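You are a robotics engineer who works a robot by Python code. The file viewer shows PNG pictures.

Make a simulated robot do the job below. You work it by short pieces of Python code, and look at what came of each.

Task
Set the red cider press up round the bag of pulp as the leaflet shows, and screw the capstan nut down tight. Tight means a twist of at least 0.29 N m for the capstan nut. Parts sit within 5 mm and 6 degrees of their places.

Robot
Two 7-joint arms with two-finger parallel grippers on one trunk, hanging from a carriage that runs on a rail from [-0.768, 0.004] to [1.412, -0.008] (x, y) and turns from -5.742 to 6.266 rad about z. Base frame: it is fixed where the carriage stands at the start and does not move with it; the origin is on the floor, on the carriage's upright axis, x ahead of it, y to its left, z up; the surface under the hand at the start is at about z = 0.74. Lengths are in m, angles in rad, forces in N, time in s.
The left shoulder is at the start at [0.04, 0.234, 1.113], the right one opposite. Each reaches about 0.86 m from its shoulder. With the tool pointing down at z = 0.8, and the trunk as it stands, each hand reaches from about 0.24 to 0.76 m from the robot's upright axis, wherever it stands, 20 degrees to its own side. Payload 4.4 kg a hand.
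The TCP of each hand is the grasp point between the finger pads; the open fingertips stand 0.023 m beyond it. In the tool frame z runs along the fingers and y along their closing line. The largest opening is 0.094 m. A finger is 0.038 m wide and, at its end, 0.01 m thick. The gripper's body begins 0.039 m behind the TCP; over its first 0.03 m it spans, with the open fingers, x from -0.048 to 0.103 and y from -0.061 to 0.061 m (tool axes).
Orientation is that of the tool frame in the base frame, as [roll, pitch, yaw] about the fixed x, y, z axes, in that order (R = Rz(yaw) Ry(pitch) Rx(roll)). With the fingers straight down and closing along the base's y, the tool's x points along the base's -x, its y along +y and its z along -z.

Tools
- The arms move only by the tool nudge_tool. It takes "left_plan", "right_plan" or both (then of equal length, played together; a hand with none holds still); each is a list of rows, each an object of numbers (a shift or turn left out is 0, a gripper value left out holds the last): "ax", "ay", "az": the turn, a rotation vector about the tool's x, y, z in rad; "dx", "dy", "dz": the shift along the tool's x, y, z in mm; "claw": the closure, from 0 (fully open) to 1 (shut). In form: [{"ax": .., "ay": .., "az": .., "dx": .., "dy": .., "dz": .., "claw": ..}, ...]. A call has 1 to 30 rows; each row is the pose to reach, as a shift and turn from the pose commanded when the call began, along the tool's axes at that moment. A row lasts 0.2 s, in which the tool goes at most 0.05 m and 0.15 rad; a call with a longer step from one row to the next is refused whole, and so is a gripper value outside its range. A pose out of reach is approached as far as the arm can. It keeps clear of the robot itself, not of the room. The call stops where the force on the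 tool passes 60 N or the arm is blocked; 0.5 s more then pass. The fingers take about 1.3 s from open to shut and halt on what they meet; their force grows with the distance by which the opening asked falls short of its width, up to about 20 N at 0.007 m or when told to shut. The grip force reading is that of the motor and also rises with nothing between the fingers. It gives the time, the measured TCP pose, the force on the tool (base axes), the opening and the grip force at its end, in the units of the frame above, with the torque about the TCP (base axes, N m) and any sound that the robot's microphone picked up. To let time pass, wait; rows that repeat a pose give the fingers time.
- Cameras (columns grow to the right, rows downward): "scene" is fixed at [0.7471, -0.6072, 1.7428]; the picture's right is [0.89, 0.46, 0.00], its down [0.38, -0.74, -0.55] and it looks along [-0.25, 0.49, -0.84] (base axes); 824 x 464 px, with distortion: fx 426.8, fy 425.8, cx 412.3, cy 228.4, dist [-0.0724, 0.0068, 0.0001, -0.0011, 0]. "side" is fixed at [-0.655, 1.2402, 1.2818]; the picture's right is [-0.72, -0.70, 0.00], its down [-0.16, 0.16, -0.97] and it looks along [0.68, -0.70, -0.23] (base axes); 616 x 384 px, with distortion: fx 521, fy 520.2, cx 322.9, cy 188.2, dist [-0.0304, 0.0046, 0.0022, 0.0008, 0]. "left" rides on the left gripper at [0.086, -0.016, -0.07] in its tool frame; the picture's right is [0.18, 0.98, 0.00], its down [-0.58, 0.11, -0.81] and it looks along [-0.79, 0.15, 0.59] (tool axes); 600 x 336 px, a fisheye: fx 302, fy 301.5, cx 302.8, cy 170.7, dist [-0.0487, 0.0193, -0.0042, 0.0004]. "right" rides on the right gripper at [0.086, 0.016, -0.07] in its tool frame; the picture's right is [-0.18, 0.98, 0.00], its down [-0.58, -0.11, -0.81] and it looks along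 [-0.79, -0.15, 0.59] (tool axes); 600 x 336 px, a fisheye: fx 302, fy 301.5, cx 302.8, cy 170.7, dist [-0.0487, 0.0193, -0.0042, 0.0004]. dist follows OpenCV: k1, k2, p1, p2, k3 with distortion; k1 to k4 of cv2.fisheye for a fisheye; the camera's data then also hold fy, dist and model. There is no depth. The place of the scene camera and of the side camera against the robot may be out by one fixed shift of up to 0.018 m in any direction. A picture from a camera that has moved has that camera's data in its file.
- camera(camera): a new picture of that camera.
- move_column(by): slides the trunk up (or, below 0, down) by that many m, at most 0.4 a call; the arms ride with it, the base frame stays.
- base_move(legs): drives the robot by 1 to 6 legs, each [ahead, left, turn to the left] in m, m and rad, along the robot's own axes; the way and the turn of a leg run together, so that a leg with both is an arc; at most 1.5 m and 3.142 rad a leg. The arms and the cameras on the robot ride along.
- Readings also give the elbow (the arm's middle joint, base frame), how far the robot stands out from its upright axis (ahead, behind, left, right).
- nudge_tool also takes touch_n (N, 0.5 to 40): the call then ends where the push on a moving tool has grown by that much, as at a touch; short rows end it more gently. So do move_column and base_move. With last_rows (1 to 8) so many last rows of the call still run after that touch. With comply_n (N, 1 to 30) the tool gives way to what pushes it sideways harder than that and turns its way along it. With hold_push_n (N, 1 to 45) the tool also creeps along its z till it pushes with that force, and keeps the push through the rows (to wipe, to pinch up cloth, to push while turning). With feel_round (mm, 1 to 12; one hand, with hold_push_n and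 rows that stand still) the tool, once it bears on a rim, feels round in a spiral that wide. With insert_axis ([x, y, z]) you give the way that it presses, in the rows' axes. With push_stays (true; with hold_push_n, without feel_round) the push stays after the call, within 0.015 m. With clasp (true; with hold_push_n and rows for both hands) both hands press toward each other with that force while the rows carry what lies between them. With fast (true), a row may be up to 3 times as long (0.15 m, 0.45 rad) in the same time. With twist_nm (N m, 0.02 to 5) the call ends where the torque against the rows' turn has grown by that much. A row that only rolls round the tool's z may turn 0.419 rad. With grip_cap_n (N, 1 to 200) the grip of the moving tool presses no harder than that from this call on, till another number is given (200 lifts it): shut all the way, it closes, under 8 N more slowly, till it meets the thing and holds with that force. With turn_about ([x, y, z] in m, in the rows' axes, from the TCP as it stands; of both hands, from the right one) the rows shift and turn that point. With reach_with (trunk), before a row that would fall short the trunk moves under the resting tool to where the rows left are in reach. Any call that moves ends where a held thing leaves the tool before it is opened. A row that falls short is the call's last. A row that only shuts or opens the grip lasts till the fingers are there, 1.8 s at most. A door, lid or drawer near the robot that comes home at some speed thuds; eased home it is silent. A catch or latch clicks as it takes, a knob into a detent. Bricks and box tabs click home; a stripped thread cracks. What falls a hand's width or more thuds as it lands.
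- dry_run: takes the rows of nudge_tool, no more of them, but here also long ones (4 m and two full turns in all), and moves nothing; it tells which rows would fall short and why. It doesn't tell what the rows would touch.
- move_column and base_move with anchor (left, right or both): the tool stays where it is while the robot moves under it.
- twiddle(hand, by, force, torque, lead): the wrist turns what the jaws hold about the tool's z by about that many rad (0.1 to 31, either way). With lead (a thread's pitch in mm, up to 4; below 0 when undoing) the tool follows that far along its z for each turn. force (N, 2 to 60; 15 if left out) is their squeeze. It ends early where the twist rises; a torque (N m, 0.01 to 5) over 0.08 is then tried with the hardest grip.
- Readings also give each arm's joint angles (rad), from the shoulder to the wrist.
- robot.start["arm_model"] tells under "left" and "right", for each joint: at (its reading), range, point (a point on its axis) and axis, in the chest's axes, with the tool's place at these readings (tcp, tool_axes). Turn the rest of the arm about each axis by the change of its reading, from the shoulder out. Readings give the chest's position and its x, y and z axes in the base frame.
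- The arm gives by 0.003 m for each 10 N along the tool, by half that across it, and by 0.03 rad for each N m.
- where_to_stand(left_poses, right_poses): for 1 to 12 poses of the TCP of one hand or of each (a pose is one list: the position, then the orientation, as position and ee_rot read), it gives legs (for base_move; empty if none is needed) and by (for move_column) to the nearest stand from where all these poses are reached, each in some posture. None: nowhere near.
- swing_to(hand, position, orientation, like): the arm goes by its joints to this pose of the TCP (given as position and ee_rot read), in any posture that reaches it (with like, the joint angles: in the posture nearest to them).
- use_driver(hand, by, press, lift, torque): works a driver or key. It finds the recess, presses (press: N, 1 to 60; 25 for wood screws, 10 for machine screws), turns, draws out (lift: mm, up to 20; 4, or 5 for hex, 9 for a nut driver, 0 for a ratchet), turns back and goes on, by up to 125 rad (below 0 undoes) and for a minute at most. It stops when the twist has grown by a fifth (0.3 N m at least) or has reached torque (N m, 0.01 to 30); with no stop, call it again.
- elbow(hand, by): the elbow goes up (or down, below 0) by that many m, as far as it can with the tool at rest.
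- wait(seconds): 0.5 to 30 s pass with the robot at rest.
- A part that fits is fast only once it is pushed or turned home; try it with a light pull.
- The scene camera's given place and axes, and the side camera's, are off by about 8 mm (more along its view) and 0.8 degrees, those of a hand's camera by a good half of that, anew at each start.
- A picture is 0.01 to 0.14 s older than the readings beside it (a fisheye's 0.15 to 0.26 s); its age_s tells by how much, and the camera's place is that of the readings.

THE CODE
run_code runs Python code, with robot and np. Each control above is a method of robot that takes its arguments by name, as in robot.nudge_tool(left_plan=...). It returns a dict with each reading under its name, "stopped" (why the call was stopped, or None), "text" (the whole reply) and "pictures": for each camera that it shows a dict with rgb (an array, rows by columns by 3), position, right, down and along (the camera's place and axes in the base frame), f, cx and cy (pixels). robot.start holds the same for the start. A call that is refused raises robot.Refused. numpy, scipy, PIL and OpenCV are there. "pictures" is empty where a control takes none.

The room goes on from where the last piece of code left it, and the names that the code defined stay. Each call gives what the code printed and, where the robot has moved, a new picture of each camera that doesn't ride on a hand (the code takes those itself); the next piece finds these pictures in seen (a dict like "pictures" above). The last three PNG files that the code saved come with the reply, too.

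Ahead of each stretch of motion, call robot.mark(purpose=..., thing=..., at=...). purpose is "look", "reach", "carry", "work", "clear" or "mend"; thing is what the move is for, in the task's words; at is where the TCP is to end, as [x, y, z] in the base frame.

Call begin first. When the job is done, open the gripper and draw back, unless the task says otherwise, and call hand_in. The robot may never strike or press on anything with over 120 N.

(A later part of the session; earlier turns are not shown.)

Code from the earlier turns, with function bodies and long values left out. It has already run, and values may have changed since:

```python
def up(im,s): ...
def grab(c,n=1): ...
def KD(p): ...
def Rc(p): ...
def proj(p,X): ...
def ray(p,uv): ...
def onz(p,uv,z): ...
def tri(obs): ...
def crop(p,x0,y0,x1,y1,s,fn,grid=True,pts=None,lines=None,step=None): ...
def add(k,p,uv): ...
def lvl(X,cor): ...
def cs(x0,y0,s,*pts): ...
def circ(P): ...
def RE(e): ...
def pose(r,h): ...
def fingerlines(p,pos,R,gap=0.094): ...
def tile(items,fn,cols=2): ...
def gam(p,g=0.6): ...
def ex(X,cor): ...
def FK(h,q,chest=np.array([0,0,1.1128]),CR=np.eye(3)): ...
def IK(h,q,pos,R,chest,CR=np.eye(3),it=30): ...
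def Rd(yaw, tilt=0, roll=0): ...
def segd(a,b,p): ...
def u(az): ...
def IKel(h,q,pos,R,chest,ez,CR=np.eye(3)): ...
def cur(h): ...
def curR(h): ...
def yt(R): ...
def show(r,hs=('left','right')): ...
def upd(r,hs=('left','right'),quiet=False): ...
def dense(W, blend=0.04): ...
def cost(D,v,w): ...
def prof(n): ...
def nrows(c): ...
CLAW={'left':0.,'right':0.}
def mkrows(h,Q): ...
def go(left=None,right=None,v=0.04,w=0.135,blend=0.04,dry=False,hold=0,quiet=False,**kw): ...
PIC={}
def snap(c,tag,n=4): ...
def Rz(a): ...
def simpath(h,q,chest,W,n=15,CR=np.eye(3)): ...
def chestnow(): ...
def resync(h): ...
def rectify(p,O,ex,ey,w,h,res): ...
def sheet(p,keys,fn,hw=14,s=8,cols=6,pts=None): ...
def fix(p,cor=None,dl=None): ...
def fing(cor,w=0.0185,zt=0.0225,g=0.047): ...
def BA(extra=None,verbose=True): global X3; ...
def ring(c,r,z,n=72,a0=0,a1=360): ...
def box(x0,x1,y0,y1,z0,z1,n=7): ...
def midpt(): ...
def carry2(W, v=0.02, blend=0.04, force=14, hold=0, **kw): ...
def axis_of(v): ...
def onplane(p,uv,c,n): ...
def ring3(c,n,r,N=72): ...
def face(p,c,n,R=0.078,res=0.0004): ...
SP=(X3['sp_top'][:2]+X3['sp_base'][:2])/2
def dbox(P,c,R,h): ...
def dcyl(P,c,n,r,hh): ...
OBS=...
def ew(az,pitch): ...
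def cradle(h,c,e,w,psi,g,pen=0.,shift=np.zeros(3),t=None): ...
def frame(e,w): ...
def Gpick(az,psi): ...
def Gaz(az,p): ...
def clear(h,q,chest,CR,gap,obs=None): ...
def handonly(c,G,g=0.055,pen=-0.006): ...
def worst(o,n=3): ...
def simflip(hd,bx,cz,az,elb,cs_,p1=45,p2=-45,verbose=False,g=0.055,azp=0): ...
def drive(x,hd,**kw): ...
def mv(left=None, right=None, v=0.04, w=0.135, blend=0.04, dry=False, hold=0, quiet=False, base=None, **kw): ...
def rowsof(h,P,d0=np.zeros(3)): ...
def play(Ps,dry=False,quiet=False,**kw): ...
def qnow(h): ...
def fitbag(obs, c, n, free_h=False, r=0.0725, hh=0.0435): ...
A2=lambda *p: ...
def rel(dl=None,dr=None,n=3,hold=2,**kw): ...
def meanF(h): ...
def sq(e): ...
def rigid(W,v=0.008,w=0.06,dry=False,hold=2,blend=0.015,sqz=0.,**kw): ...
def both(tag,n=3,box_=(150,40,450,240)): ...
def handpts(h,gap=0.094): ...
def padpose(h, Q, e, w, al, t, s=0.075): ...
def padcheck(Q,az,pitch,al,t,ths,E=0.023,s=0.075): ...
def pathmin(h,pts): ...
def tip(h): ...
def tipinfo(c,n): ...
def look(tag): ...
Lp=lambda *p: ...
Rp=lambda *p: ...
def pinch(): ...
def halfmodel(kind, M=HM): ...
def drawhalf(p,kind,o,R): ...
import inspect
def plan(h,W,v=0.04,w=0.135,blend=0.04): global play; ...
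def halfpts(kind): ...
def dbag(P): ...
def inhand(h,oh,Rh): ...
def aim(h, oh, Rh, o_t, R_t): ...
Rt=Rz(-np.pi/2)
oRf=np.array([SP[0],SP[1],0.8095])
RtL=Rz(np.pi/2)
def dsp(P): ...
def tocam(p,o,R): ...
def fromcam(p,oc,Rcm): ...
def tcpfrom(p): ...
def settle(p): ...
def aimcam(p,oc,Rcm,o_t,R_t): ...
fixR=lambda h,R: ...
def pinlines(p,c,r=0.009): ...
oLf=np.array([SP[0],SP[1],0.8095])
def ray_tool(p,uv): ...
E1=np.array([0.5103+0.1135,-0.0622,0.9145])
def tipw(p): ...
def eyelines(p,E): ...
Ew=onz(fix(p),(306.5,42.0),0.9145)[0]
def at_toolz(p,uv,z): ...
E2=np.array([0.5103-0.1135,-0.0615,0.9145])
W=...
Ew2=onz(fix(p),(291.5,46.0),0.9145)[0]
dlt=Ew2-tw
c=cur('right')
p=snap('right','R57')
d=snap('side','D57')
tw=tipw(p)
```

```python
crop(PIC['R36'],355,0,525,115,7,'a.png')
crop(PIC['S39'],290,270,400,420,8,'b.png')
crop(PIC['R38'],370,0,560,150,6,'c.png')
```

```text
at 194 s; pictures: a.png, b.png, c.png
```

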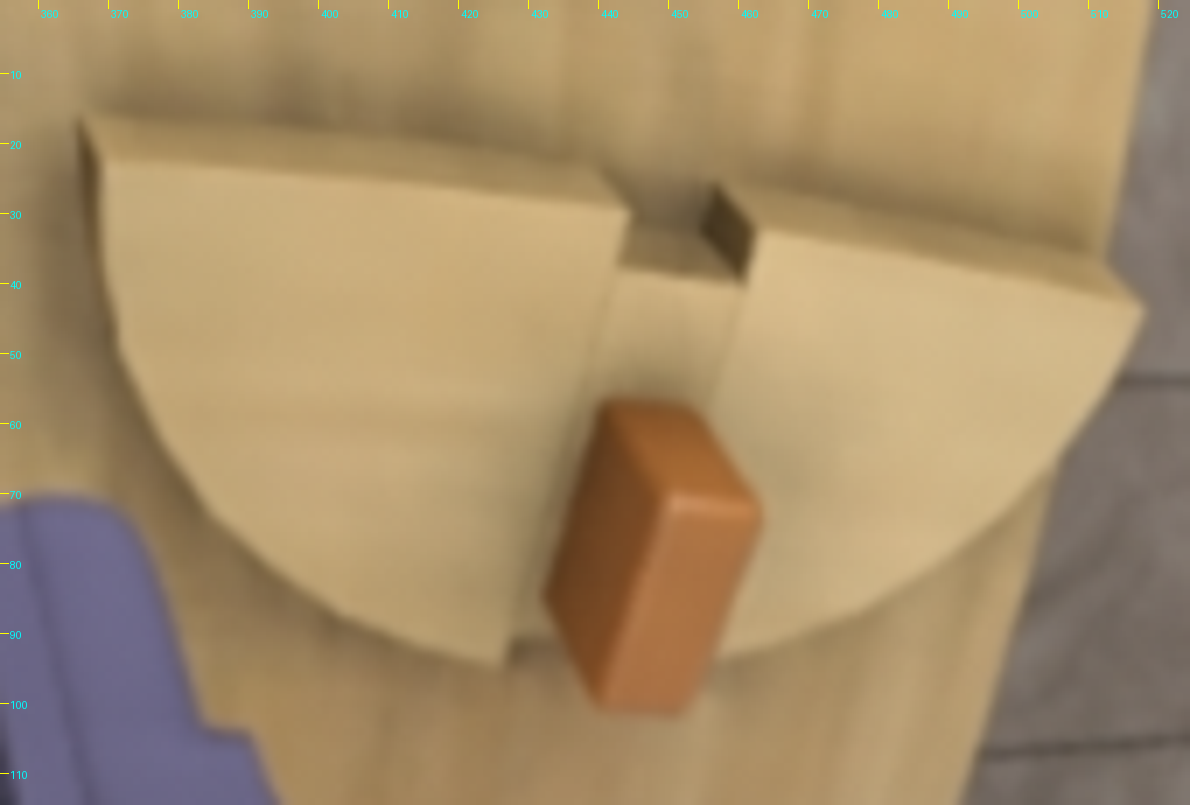

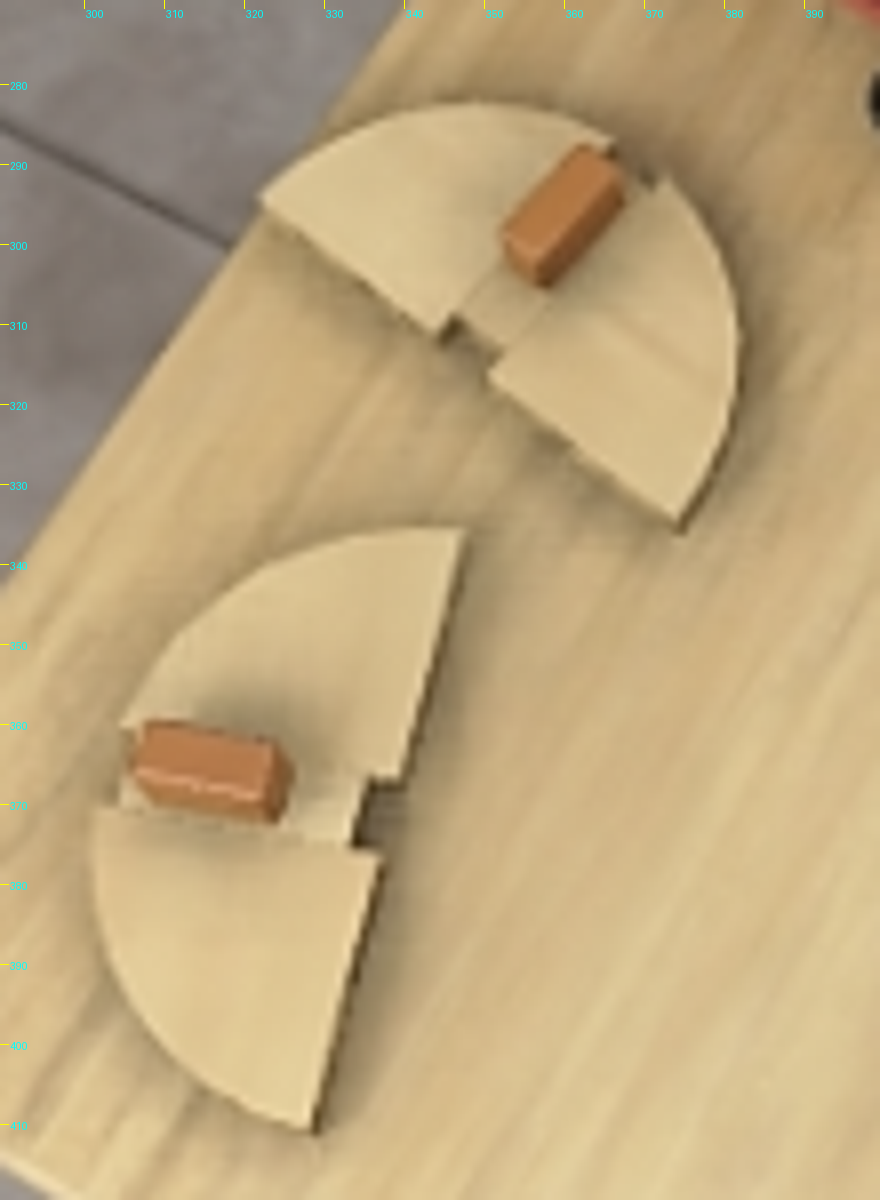

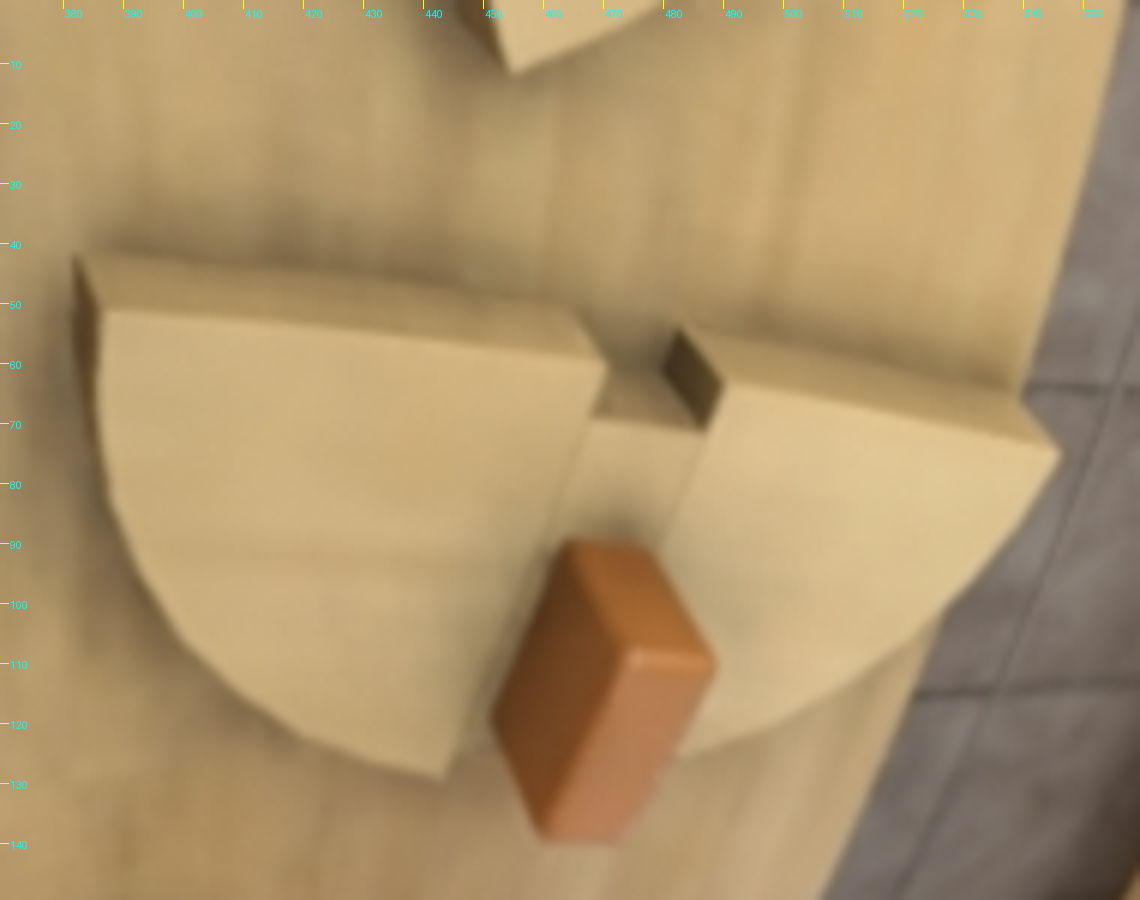

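```python
from scipy.optimize import least_squares
def platepts(m):
    R,a,b,c,e,x0,x1,hw,hh,t=m
    return dict(A=[0,-R,0],B=[0,R,0],Ab=[0,-R,-t],n1=[0,-a,0],n2=[0,a,0],n3=[b,-a,0],n4=[b,a,0],n2b=[0,a,-t],o1=[e,-a,0],o2=[e,a,0],o3=[c,-a,0],o4=[c,a,0],
      h1=[x0,-hw,hh],h2=[x0,hw,hh],h3=[x1,hw,hh],h4=[x1,-hw,hh],g1=[x0,-hw,0],g2=[x0,hw,0],g4=[x1,-hw,0])
OB=[]
def ob(k,tag,x0,y0,s,**d):
    for n,xy in d.items(): OB.append((k,fix(PIC[tag]),n,np.array([x0+xy[0]/s-.5,y0+xy[1]/s-.5])))
ob(0,'R36',355,0,7,A=(101,159),Ab=(78,114),B=(1147,307),n1=(632,210),n2=(758,229),n3=(619,266),n4=(747,284),n2b=(717,183),o1=(505,667),o3=(513,638),h1=(670,494),h2=(766,506),h3=(684,716),h4=(597,713),g1=(600,398),g2=(690,402),g4=(543,597))
ob(0,'R38',370,0,6,A=(102,309),Ab=(75,252),B=(1063,455),n1=(608,361),n2=(724,381),n3=(590,416),n4=(706,432),n2b=(681,326),o1=(444,780),o2=(681,757),h1=(629,647),h2=(720,658),h3=(620,845),h4=(541,843),g1=(567,538),g2=(647,543),g4=(490,716))
ob(0,'S39',290,270,8,B=(259,197),A=(680,521),n2=(436,334),n1=(487,372),n4=(455,311),o2=(614,140),o1=(667,176),h3=(581,142),h4=(621,170),h1=(541,262),h2=(500,233))
ob(1,'S39',290,270,8,A=(463,528),B=(313,1131),n1=(401,779),n2=(381,853),n3=(367,774),n4=(351,846),o1=(119,724),o2=(99,806),h4=(144,718),h1=(276,737),h2=(263,791),h3=(131,769))
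def plw(x,k,P): return np.r_[x[11+3*k:13+3*k],x[10]]+np.array(P,float)@Rz(x[13+3*k]).T
def res(x):
    M=platepts(x[:10]); return np.concatenate([proj(f,plw(x,k,M[n]))[0]-uv for k,f,n,uv in OB]+[[(x[10]-x[9]-0.739)*500]])
x0=np.r_[0.084,0.01,0.01,0.079,0.084,0.03,0.068,0.008,0.028,0.012,0.751,0.43,-0.32,np.radians(80),0.485,-0.445,np.radians(198)]
so=least_squares(res,x0,loss='soft_l1'); xp=so.x; print(xp.round(4),np.degrees(xp[[13,16]]),np.abs(res(xp)).mean(),np.abs(res(xp)).max())
PM=xp[:10]
def platemodel():
    R,a,b,c,e,x0,x1,hw,hh,t=PM; L=[]
    cx=(e*e+a*a-R*R)/(2*e); rr=np.hypot(cx,R)
    for sg in (1,-1):
        an=np.linspace(np.arctan2(R,-cx),np.arctan2(a,e-cx),12)
        L.append(np.r_[[[b,0,0],[b,sg*a,0],[0,sg*a,0]],np.c_[cx+rr*np.cos(an),sg*rr*np.sin(an),0*an],[[c,sg*a,0],[c,0,0]]])
    L.append(np.array([[x0,-hw,hh],[x0,hw,hh],[x1,hw,hh],[x1,-hw,hh],[x0,-hw,hh]]))
    return L
def drawplate(p,o,R): return [proj(fix(p),o+l@R.T) for l in platemodel()]
PL=[(np.r_[xp[11+3*k:13+3*k],xp[10]],Rz(xp[13+3*k])) for k in (0,1)]
crop(PIC['R55'],20,0,200,130,6,'a.png',lines=drawplate(PIC['R55'],*PL[0])+drawplate(PIC['R55'],*PL[1]))
crop(PIC['R48'],420,20,600,140,6,'b.png',lines=drawplate(PIC['R48'],*PL[0])+drawplate(PIC['R48'],*PL[1]))
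R,a,b,c,e=PM[:5]; cx=(e*e+a*a-R*R)/(2*e); print(cx,np.hypot(cx,R))
```

```text
[ 0.0853  0.0106  0.0091  0.0785  0.0823  0.0303  0.069   0.0076  0.0264
  0.015   0.752   0.4303 -0.3192  1.3946  0.4846 -0.4477  3.4504] [ 79.90737575 197.69404877] 0.6544719295914122 21.432254064804056
-0.0022970893681869622 0.0852947613300522
at 194 s; pictures: a.png, b.png
```

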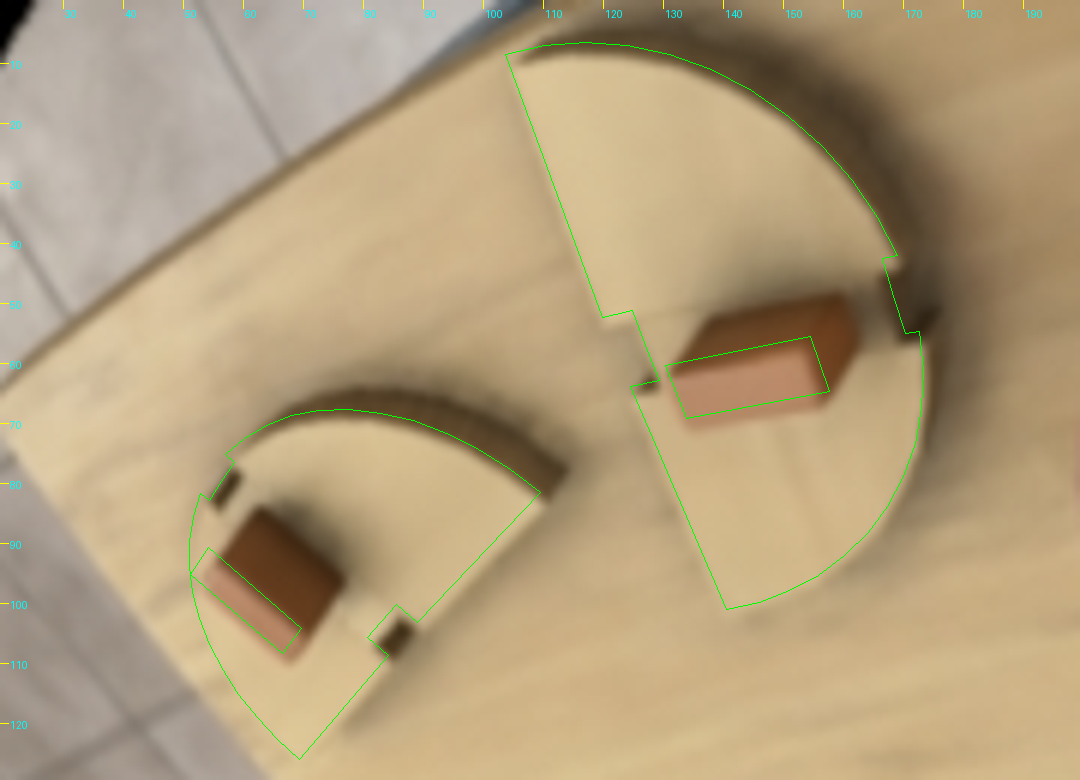

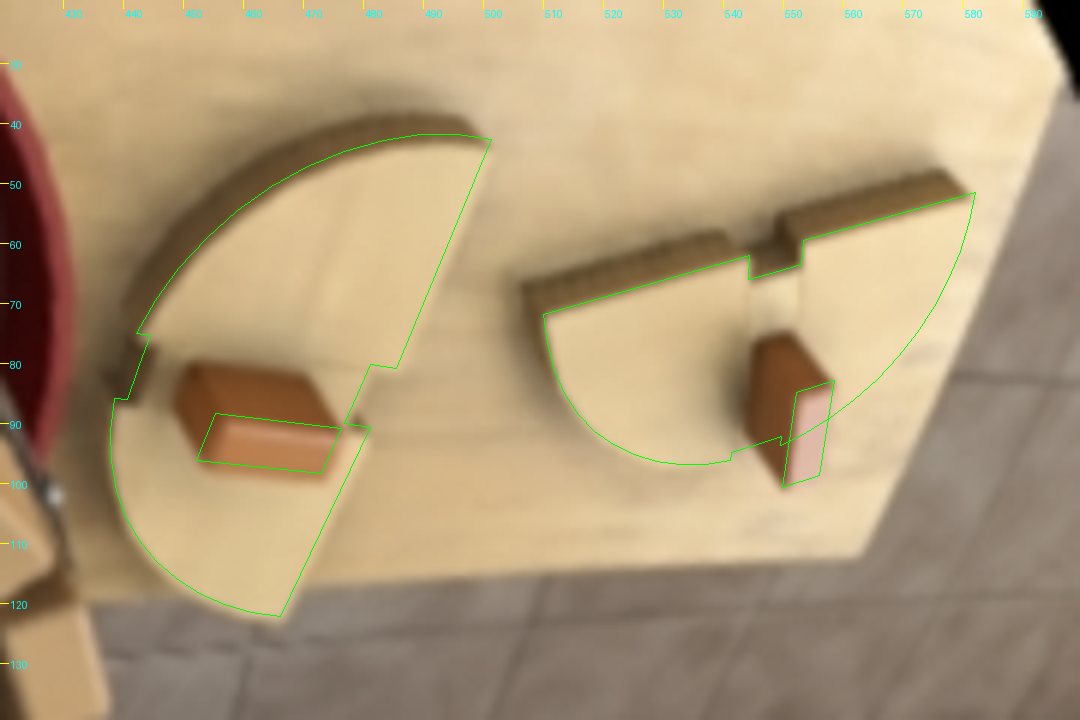

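```python
rs=res(xp)[:-1].reshape(-1,2)
for (k,f,n,uv),e_ in zip(OB,rs):
    if np.abs(e_).max()>1: print(k,f['tag'],n,uv.round(1),e_.round(1))
```

```text
0 R36 n2b [456.9  25.6] [ 0.4 -1.3]
0 R36 o1 [426.6  94.8] [ 0.2 -1.5]
0 R36 h4 [439.8 101.4] [ 0.2 -1.2]
0 R36 g1 [440.2  56.4] [ 0.5 -1.7]
0 R38 n1 [470.8  59.7] [0.2 1.1]
0 R38 o2 [483.  125.7] [-21.4   3.8]
0 R38 h1 [474.3 107.3] [0.2 1.9]
0 R38 h2 [489.5 109.2] [-0.9  1.2]
at 194 s; pictures: none, as the robot has not moved
```

```python
OB=[o for o in OB if not (o[1]['tag']=='R38' and o[2]=='o2')]
xp=least_squares(res,xp,loss='soft_l1').x; PM=xp[:10]; print(xp.round(4),np.degrees(xp[[13,16]]))
PL=[(np.r_[xp[11+3*k:13+3*k],xp[10]],Rz(xp[13+3*k])) for k in (0,1)]
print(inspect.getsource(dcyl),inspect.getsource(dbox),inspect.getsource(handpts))
def cyl(c,r,top):
    def f(P):
        r_=np.linalg.norm(P[:,:2]-np.array(c)[:2],axis=1)-r; z=P[:,2]-top
        return np.where((r_>0)&(z>0),np.hypot(r_,z),np.maximum(r_,z))
    return f
def tube(c,r0,r1,top):
    def f(P):
        r_=np.abs(np.linalg.norm(P[:,:2]-np.array(c)[:2],axis=1)-(r0+r1)/2)-(r1-r0)/2; z=P[:,2]-top
        return np.where((r_>0)&(z>0),np.hypot(r_,z),np.maximum(r_,z))
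    return f
OBS['basket']=tube(SP,0.088,0.103,0.9375); OBS['pinA']=cyl(Ew,0.01,0.96); OBS['pinB']=cyl(Ew2,0.01,0.96); OBS['spindle']=cyl(SP,0.008,1.002)
a1=np.degrees(xp[13]); gP1=PL[0][0]+PL[0][1]@[0.053,0,0.0305]; RP1=Rd(a1-180,-20)
c=cur('right'); CLAW_=CLAW['right']; CLAW['right']=0.62
W=[(c+[-0.003,0,0.04],None,None),(np.array([0.405,-0.20,0.99]),Rd(-140,-10),0.58),(gP1+[0,-0.01,0.12],RP1,None),(gP1+[0,0,0.05],None,None)]
ch,CR=chestnow(); q=qnow('right')
for Pp,R,cl in plan('right',W+[(gP1,None,None)],v=0.035,blend=0.025):
    q,e=IK('right',q,Pp,R,ch,CR); print(Pp.round(3),worst(clear('right',q,ch,CR,0.04),3),q.round(2))
mv(right=W+[(gP1,None,None)],dry=True); CLAW['right']=CLAW_
Pf=np.array([SP[0],SP[1]+0.055,0.941])
for z in (1.06,1.0,0.96,0.941,0.93):
    q,e=IK('right',q,np.r_[Pf[:2],z],Rd(-90,-20),ch,CR); print(z,e,worst(clear('right',q,ch,CR,0.03),4),q.round(2))
```

```text
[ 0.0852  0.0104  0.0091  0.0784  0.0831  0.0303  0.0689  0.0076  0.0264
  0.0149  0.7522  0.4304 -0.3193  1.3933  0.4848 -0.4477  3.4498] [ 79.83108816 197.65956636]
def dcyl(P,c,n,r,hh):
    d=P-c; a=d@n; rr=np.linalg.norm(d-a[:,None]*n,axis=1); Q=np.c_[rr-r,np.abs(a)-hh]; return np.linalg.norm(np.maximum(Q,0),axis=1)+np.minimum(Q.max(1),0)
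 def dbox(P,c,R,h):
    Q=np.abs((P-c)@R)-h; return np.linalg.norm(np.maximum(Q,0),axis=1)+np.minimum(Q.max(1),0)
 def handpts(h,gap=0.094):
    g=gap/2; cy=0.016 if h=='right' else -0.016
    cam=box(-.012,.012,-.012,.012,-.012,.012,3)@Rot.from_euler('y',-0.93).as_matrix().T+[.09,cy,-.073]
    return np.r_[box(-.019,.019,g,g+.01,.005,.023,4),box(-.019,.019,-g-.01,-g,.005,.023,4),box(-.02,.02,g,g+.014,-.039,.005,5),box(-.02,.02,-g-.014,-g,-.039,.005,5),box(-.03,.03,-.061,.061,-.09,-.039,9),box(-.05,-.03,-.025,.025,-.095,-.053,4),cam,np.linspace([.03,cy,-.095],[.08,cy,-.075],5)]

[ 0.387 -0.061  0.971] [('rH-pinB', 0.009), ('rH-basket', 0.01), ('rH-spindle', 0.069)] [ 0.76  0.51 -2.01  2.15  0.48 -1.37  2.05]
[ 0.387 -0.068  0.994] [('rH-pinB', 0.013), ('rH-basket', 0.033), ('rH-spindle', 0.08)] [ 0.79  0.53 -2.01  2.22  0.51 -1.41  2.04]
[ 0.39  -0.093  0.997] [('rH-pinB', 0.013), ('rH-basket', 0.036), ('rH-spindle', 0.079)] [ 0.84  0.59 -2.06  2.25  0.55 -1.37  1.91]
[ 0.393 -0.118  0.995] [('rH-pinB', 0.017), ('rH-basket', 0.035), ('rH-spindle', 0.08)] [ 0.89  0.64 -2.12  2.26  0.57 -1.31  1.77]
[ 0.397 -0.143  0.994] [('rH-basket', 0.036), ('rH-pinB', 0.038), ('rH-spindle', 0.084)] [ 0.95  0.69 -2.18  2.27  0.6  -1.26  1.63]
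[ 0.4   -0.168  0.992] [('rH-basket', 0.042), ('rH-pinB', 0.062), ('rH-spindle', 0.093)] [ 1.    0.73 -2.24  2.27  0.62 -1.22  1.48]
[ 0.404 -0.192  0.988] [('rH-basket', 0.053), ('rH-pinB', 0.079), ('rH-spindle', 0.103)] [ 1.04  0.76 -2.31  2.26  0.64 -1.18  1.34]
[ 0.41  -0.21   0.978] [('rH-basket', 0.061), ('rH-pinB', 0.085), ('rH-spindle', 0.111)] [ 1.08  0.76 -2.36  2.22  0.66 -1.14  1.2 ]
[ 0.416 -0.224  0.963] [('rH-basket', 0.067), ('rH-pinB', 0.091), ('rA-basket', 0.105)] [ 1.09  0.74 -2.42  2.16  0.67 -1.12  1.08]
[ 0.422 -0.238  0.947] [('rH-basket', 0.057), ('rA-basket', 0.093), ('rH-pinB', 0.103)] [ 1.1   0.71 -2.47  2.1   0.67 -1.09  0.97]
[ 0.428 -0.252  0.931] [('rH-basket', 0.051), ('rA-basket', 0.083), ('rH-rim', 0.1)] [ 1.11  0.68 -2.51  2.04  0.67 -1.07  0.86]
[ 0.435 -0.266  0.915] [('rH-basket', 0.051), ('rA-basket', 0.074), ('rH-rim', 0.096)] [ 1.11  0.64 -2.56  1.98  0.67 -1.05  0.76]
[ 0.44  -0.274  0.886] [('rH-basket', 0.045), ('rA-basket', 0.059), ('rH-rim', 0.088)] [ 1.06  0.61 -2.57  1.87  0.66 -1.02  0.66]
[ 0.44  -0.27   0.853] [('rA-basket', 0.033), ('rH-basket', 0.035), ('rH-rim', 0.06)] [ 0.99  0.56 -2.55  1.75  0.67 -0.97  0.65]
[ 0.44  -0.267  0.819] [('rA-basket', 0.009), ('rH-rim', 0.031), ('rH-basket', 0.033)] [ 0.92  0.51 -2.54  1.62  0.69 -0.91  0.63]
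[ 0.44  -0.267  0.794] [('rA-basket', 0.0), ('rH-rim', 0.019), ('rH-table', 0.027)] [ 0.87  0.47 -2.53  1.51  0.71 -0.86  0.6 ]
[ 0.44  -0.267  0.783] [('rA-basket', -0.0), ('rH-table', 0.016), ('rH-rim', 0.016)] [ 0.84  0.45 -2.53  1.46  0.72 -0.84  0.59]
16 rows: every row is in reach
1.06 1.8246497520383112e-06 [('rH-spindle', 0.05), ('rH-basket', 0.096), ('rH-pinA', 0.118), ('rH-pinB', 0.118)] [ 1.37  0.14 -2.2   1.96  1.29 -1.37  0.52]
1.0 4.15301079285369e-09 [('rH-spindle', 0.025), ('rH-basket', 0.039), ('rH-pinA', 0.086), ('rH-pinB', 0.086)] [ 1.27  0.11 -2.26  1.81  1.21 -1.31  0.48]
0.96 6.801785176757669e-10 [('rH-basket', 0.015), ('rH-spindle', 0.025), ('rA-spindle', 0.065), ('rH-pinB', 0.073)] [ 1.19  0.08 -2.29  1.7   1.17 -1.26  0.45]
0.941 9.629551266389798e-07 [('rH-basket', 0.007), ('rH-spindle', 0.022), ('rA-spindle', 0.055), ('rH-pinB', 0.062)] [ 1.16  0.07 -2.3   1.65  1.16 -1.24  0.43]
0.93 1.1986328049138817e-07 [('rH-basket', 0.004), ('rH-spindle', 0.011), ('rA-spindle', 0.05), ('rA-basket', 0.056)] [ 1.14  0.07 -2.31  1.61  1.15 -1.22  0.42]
at 194 s; pictures: scene, side
```

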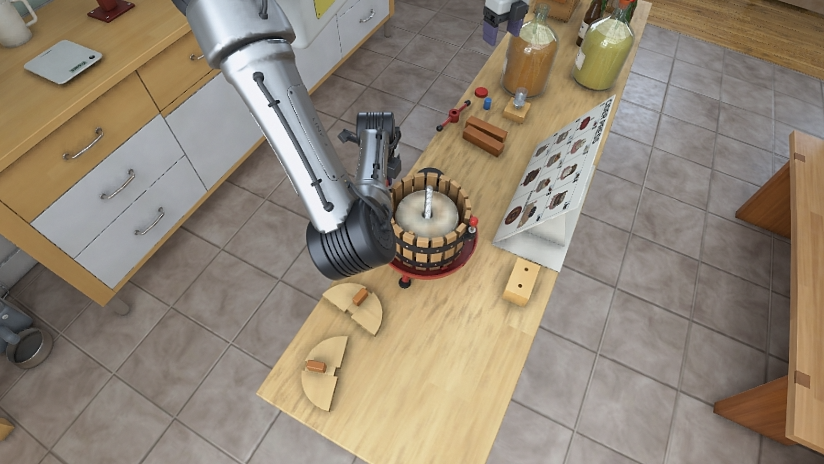

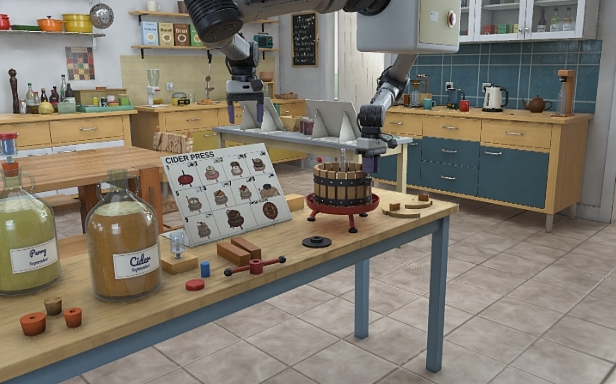

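```python
for tl in (0,-4,-8,-10,-12,-15):
    for lx in (0.050,0.056):
        gp=PL[0][0]+PL[0][1]@[lx,0,0.030]; q=np.array([0.84,0.45,-2.3,1.46,0.72,-0.84,0.59])
        q,e=IK('right',q,gp,Rd(a1-180,tl),ch,CR); o1=clear('right',q,ch,CR,0.04); out=[]
        for z in (0.96,0.941,0.93):
            q,e=IK('right',q,np.r_[SP[0],SP[1]+lx+0.002,z],Rd(-90,tl),ch,CR); o2=clear('right',q,ch,CR,0.03); out.append((round(o2['rH-spindle'],3),round(o2['rH-basket'],3)))
        print(tl,lx,'pick',round(o1['rA-basket'],3),round(o1['rH-rim'],3),'place',np.array(out).tolist())
crop(PIC['D44'],265,115,325,185,14,'a.png'); crop(PIC['D36'],360,105,420,170,14,'b.png')
```

```text
0 0.05 pick 0.057 0.039 place [[0.014, 0.013], [0.014, 0.01], [0.014, 0.01]]
0 0.056 pick 0.051 0.034 place [[0.02, 0.007], [0.016, 0.005], [0.008, 0.005]]
-4 0.05 pick 0.046 0.035 place [[0.017, 0.014], [0.017, 0.011], [0.012, 0.01]]
-4 0.056 pick 0.04 0.029 place [[0.023, 0.009], [0.014, 0.005], [0.009, 0.004]]
-8 0.05 pick 0.035 0.032 place [[0.02, 0.015], [0.019, 0.011], [0.012, 0.01]]
-8 0.056 pick 0.029 0.026 place [[0.026, 0.01], [0.015, 0.006], [0.007, 0.004]]
-10 0.05 pick 0.03 0.03 place [[0.021, 0.016], [0.019, 0.011], [0.011, 0.01]]
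-10 0.056 pick 0.024 0.024 place [[0.027, 0.01], [0.014, 0.006], [0.007, 0.004]]
-12 0.05 pick 0.024 0.027 place [[0.023, 0.017], [0.019, 0.011], [0.011, 0.009]]
-12 0.056 pick 0.019 0.022 place [[0.029, 0.011], [0.015, 0.006], [0.009, 0.004]]
-15 0.05 pick 0.017 0.024 place [[0.023, 0.017], [0.019, 0.01], [0.012, 0.008]]
-15 0.056 pick 0.011 0.018 place [[0.029, 0.012], [0.017, 0.006], [0.007, 0.004]]
at 194 s; pictures: a.png, b.png
```

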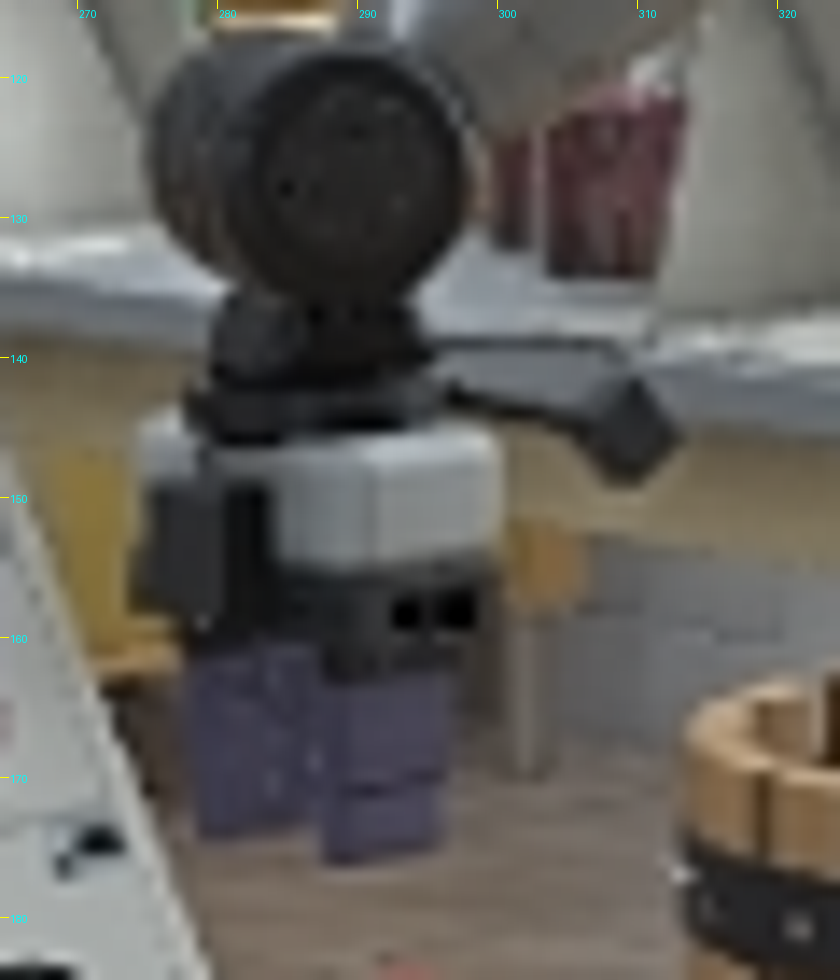

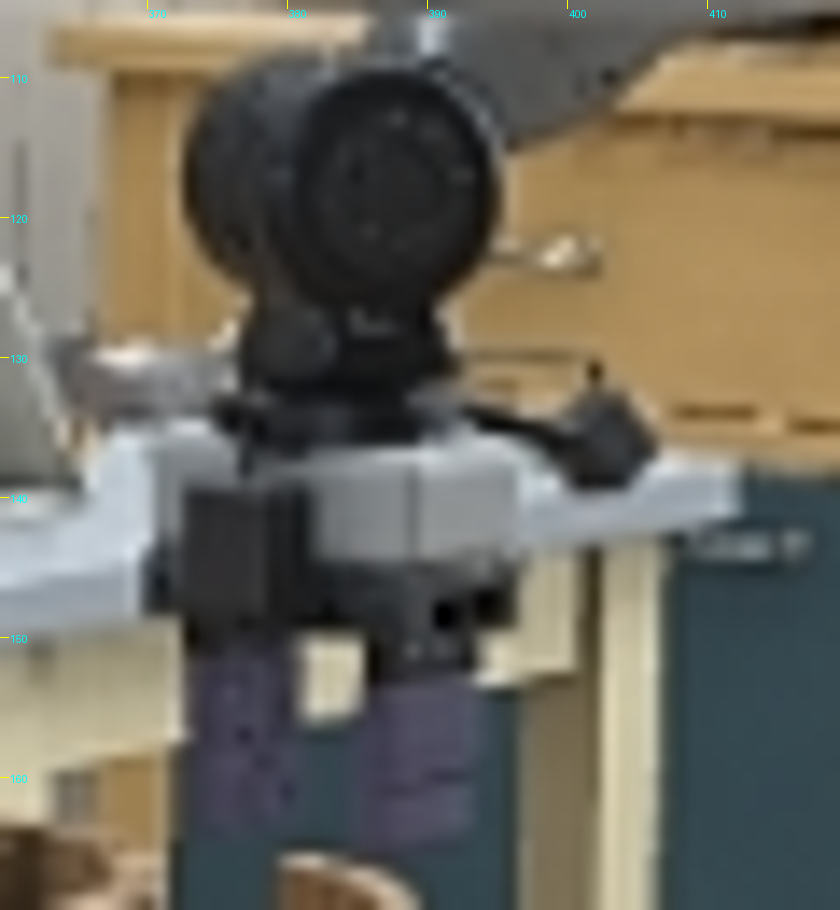

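```python
robot.mark(purpose="clear",thing="second pin",at=[0.385,-0.061,1.005])
r=mv(right=[(cur('right'),None,0.62)],hold=2,quiet=True); print(r['right_finger_gap'])
p=snap('right','R58'); settle(p)
gP1=PL[0][0]+PL[0][1]@[0.050,0,0.030]; RP1=Rd(a1-180,-10)
robot.mark(purpose="reach",thing="first half plate",at=[float(x) for x in gP1])
c=cur('right')
W=[(c+[-0.003,0,0.048],None,None),(np.array([0.40,-0.20,1.0]),Rd(-140,-5),0.58),(gP1+[0,-0.01,0.12],fixR('right',RP1),None),(gP1+[0,-0.003,0.05],None,None)]
r=mv(right=W,v=0.035,blend=0.02,hold=2)
p=snap('right','R59'); s=snap('scene','S59'); print(settle(p))
crop(p,100,0,500,220,3,'a.png',lines=drawplate(p,*PL[0]))
crop(s,350,160,510,310,7,'b.png')
```

```text
0.0362
t 198.7 stopped: None
  right [0.4345, -0.2727, 0.8336] yaw/tilt/roll [-100.27, -9.74, 0.09] F [0.9, 0.0, -0.1] M [-0.02, -0.01, -0.01] gap 0.0391 grip 0.1 elbow [0.4833, -0.4484, 1.2427] q [0.702, 0.792, -2.133, 1.719, 0.469, -0.929, 0.389]
   | left_mean force: [0.27, 0.45, -0.2]
   | right_mean force: [-0.07, -0.01, -0.67]
   | right joints allow a turn about the tool's z of: [4.538, -3.665]
[ 0.43420381 -0.27267137  0.83292411]
at 199 s; pictures: scene, side, a.png, b.png
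```

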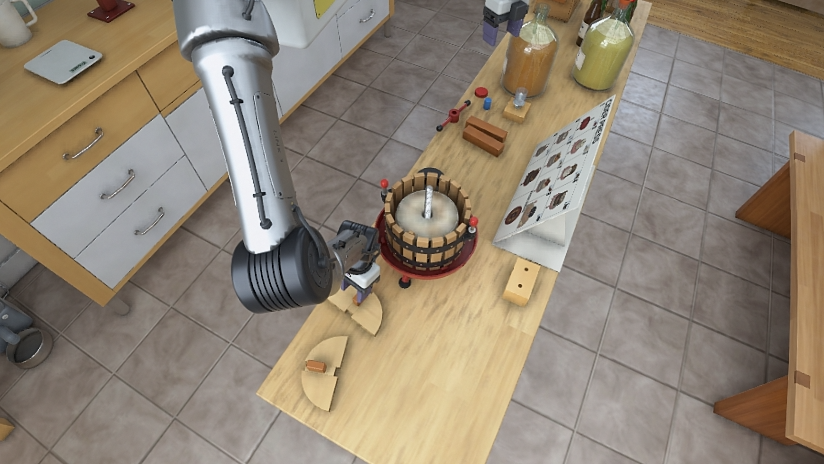

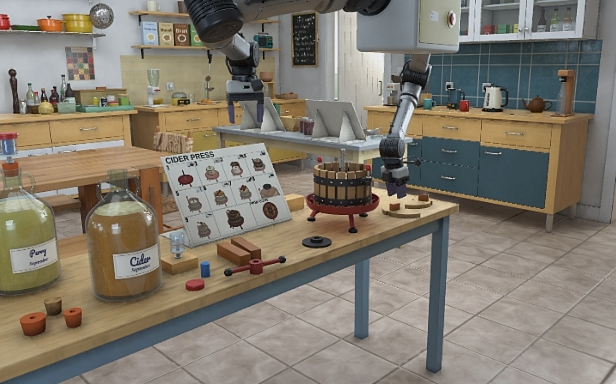

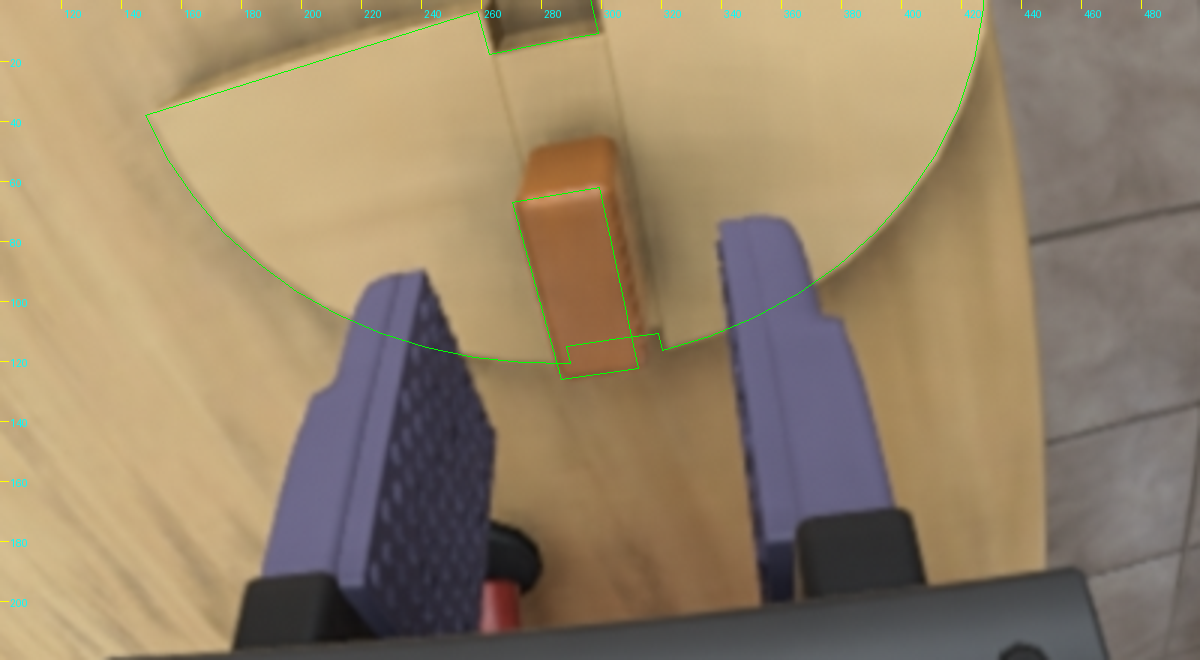

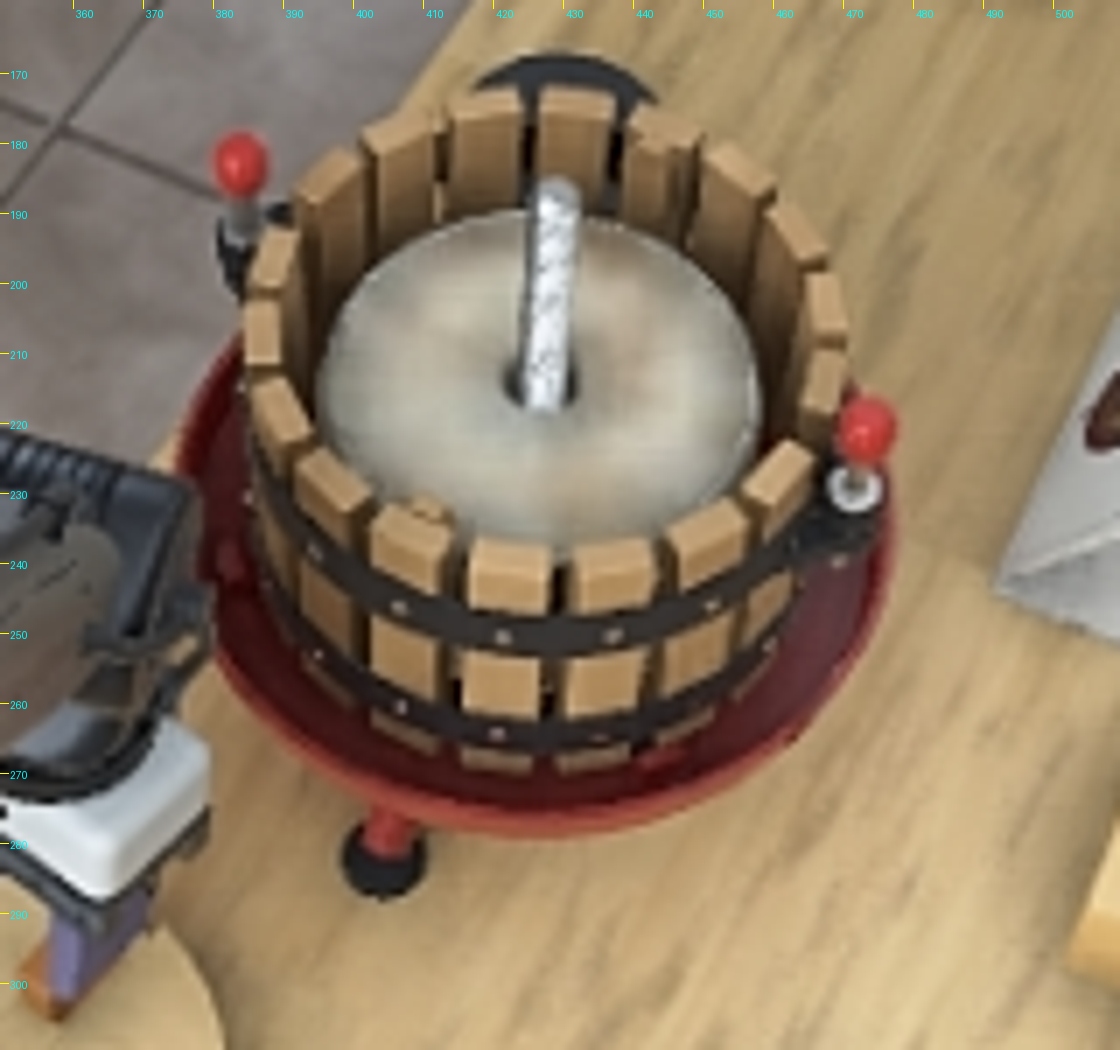

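```python
r=mv(right=[(gP1+[0,0,0.02],fixR('right',RP1),0.62),(gP1+[0,0,0.001],None,0.66)],v=0.018,blend=0.01,hold=1)
p=snap('right','R60'); print(settle(p),gP1)
crop(p,100,0,500,220,3,'a.png',lines=drawplate(p,*PL[0]))
```

```text
t 199.9 stopped: None
  right [0.4434, -0.2685, 0.7827] yaw/tilt/roll [-100.1, -9.85, 0.03] F [-0.6, 0.4, 0.3] M [-0.03, 0.02, 0.0] gap 0.0323 grip 0.0 elbow [0.4795, -0.4203, 1.2135] q [0.637, 0.689, -2.114, 1.499, 0.508, -0.824, 0.346]
   | right joints allow a turn about the tool's z of: [4.538, -3.665]
[ 0.44386816 -0.26941308  0.7829931 ] [ 0.43924031 -0.27007446  0.78218435]
at 200 s; pictures: scene, side, a.png
```

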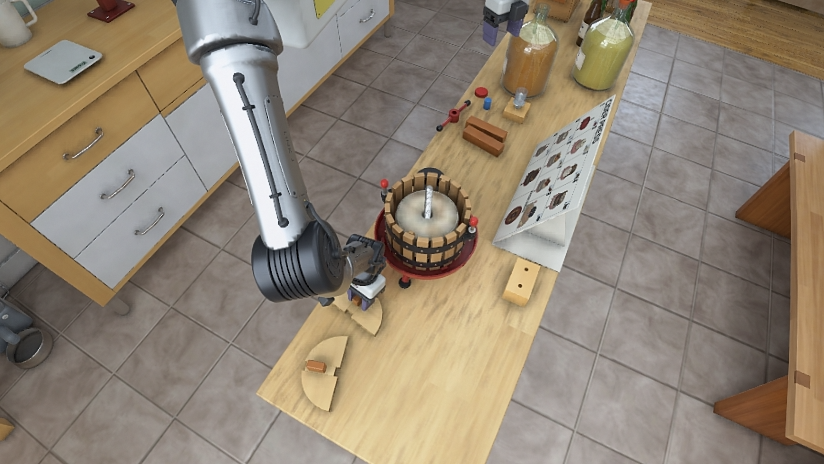

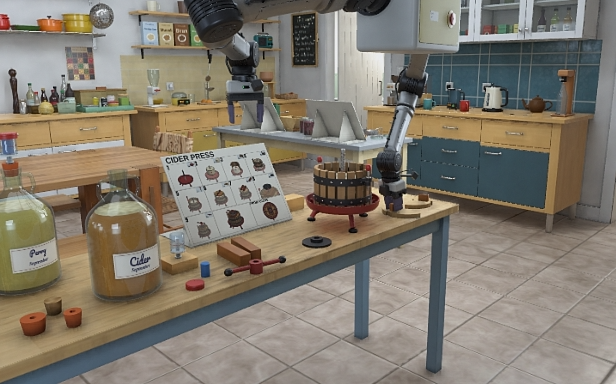

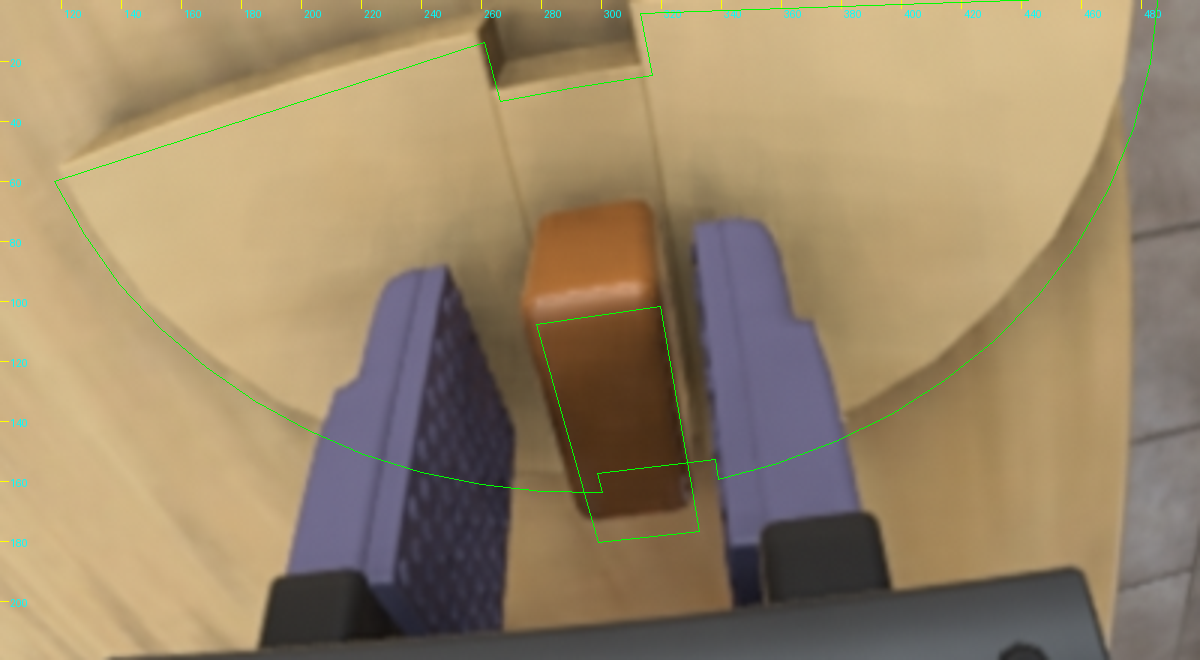

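```python
print(p.get('age_s'),[k for k in p])
p2=snap('right','R61'); print(p2.get('age_s'),tcpfrom(p2)[0])
crop(p2,100,0,500,220,3,'a.png',lines=drawplate(p2,*PL[0]))
```

```text
0.23 ['position', 'right', 'down', 'along', 'f', 'cx', 'cy', 'fy', 'dist', 'model', 'age_s', 'rgb', 'name', 'tag', 'tcp', 'R', 'gap']
0.23 [ 0.44433632 -0.27032617  0.78328621]
at 200 s; pictures: a.png
```

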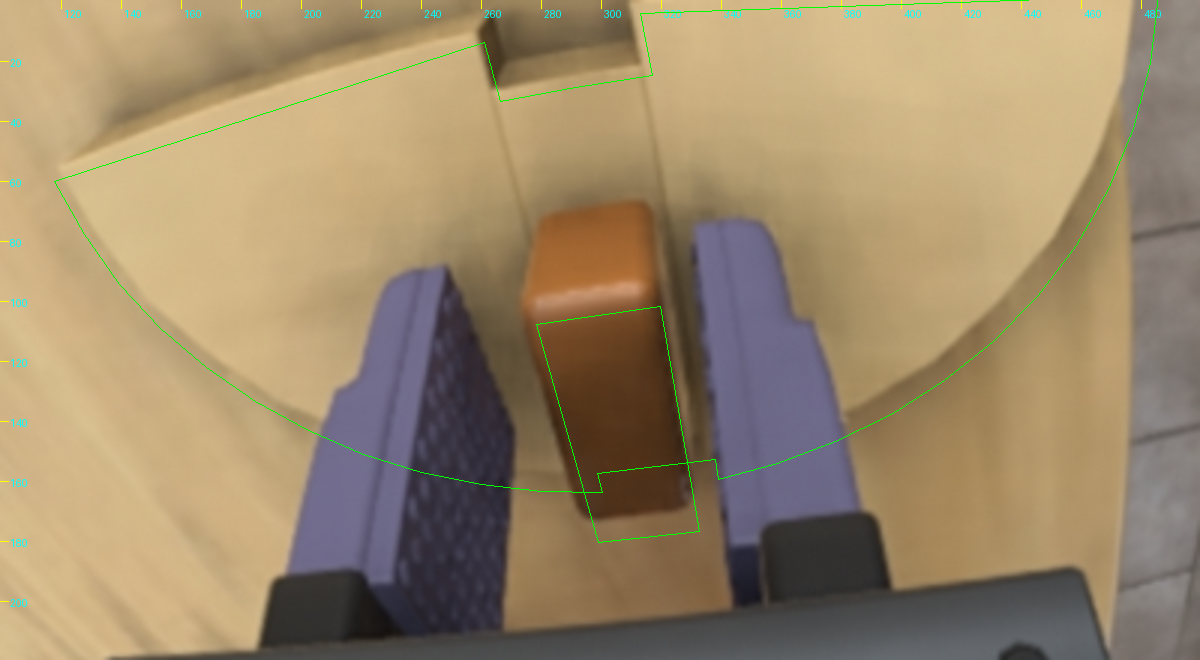

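```python
c=cur('right')
r=mv(right=[(c+[-0.003,0,-0.0005],None,0.72)],v=0.01,quiet=True); print(cur('right'))
r=mv(right=[(cur('right'),None,1.0)],hold=4)
p=snap('right','R62'); s=snap('scene','S62'); print(settle(p),gP1)
crop(p,100,0,500,220,3,'a.png',lines=drawplate(p,*PL[0]))
```

```text
[ 0.4397 -0.2712  0.7818]
t 202.1 stopped: None
  right [0.4397, -0.2713, 0.7819] yaw/tilt/roll [-100.1, -9.74, 0.03] F [-0.3, -1.1, 0.4] M [0.06, -0.06, -0.01] gap 0.0179 grip 20.0 elbow [0.4786, -0.4182, 1.2144] q [0.632, 0.691, -2.112, 1.501, 0.497, -0.824, 0.353]
   | left_mean force: [0.05, 0.31, -0.09]
   | right_mean force: [-0.36, 0.16, 0.59]
   | right joints allow a turn about the tool's z of: [4.538, -3.665]
[ 0.44071855 -0.27110937  0.78195474] [ 0.43924031 -0.27007446  0.78218435]
at 202 s; pictures: scene, side, a.png
```

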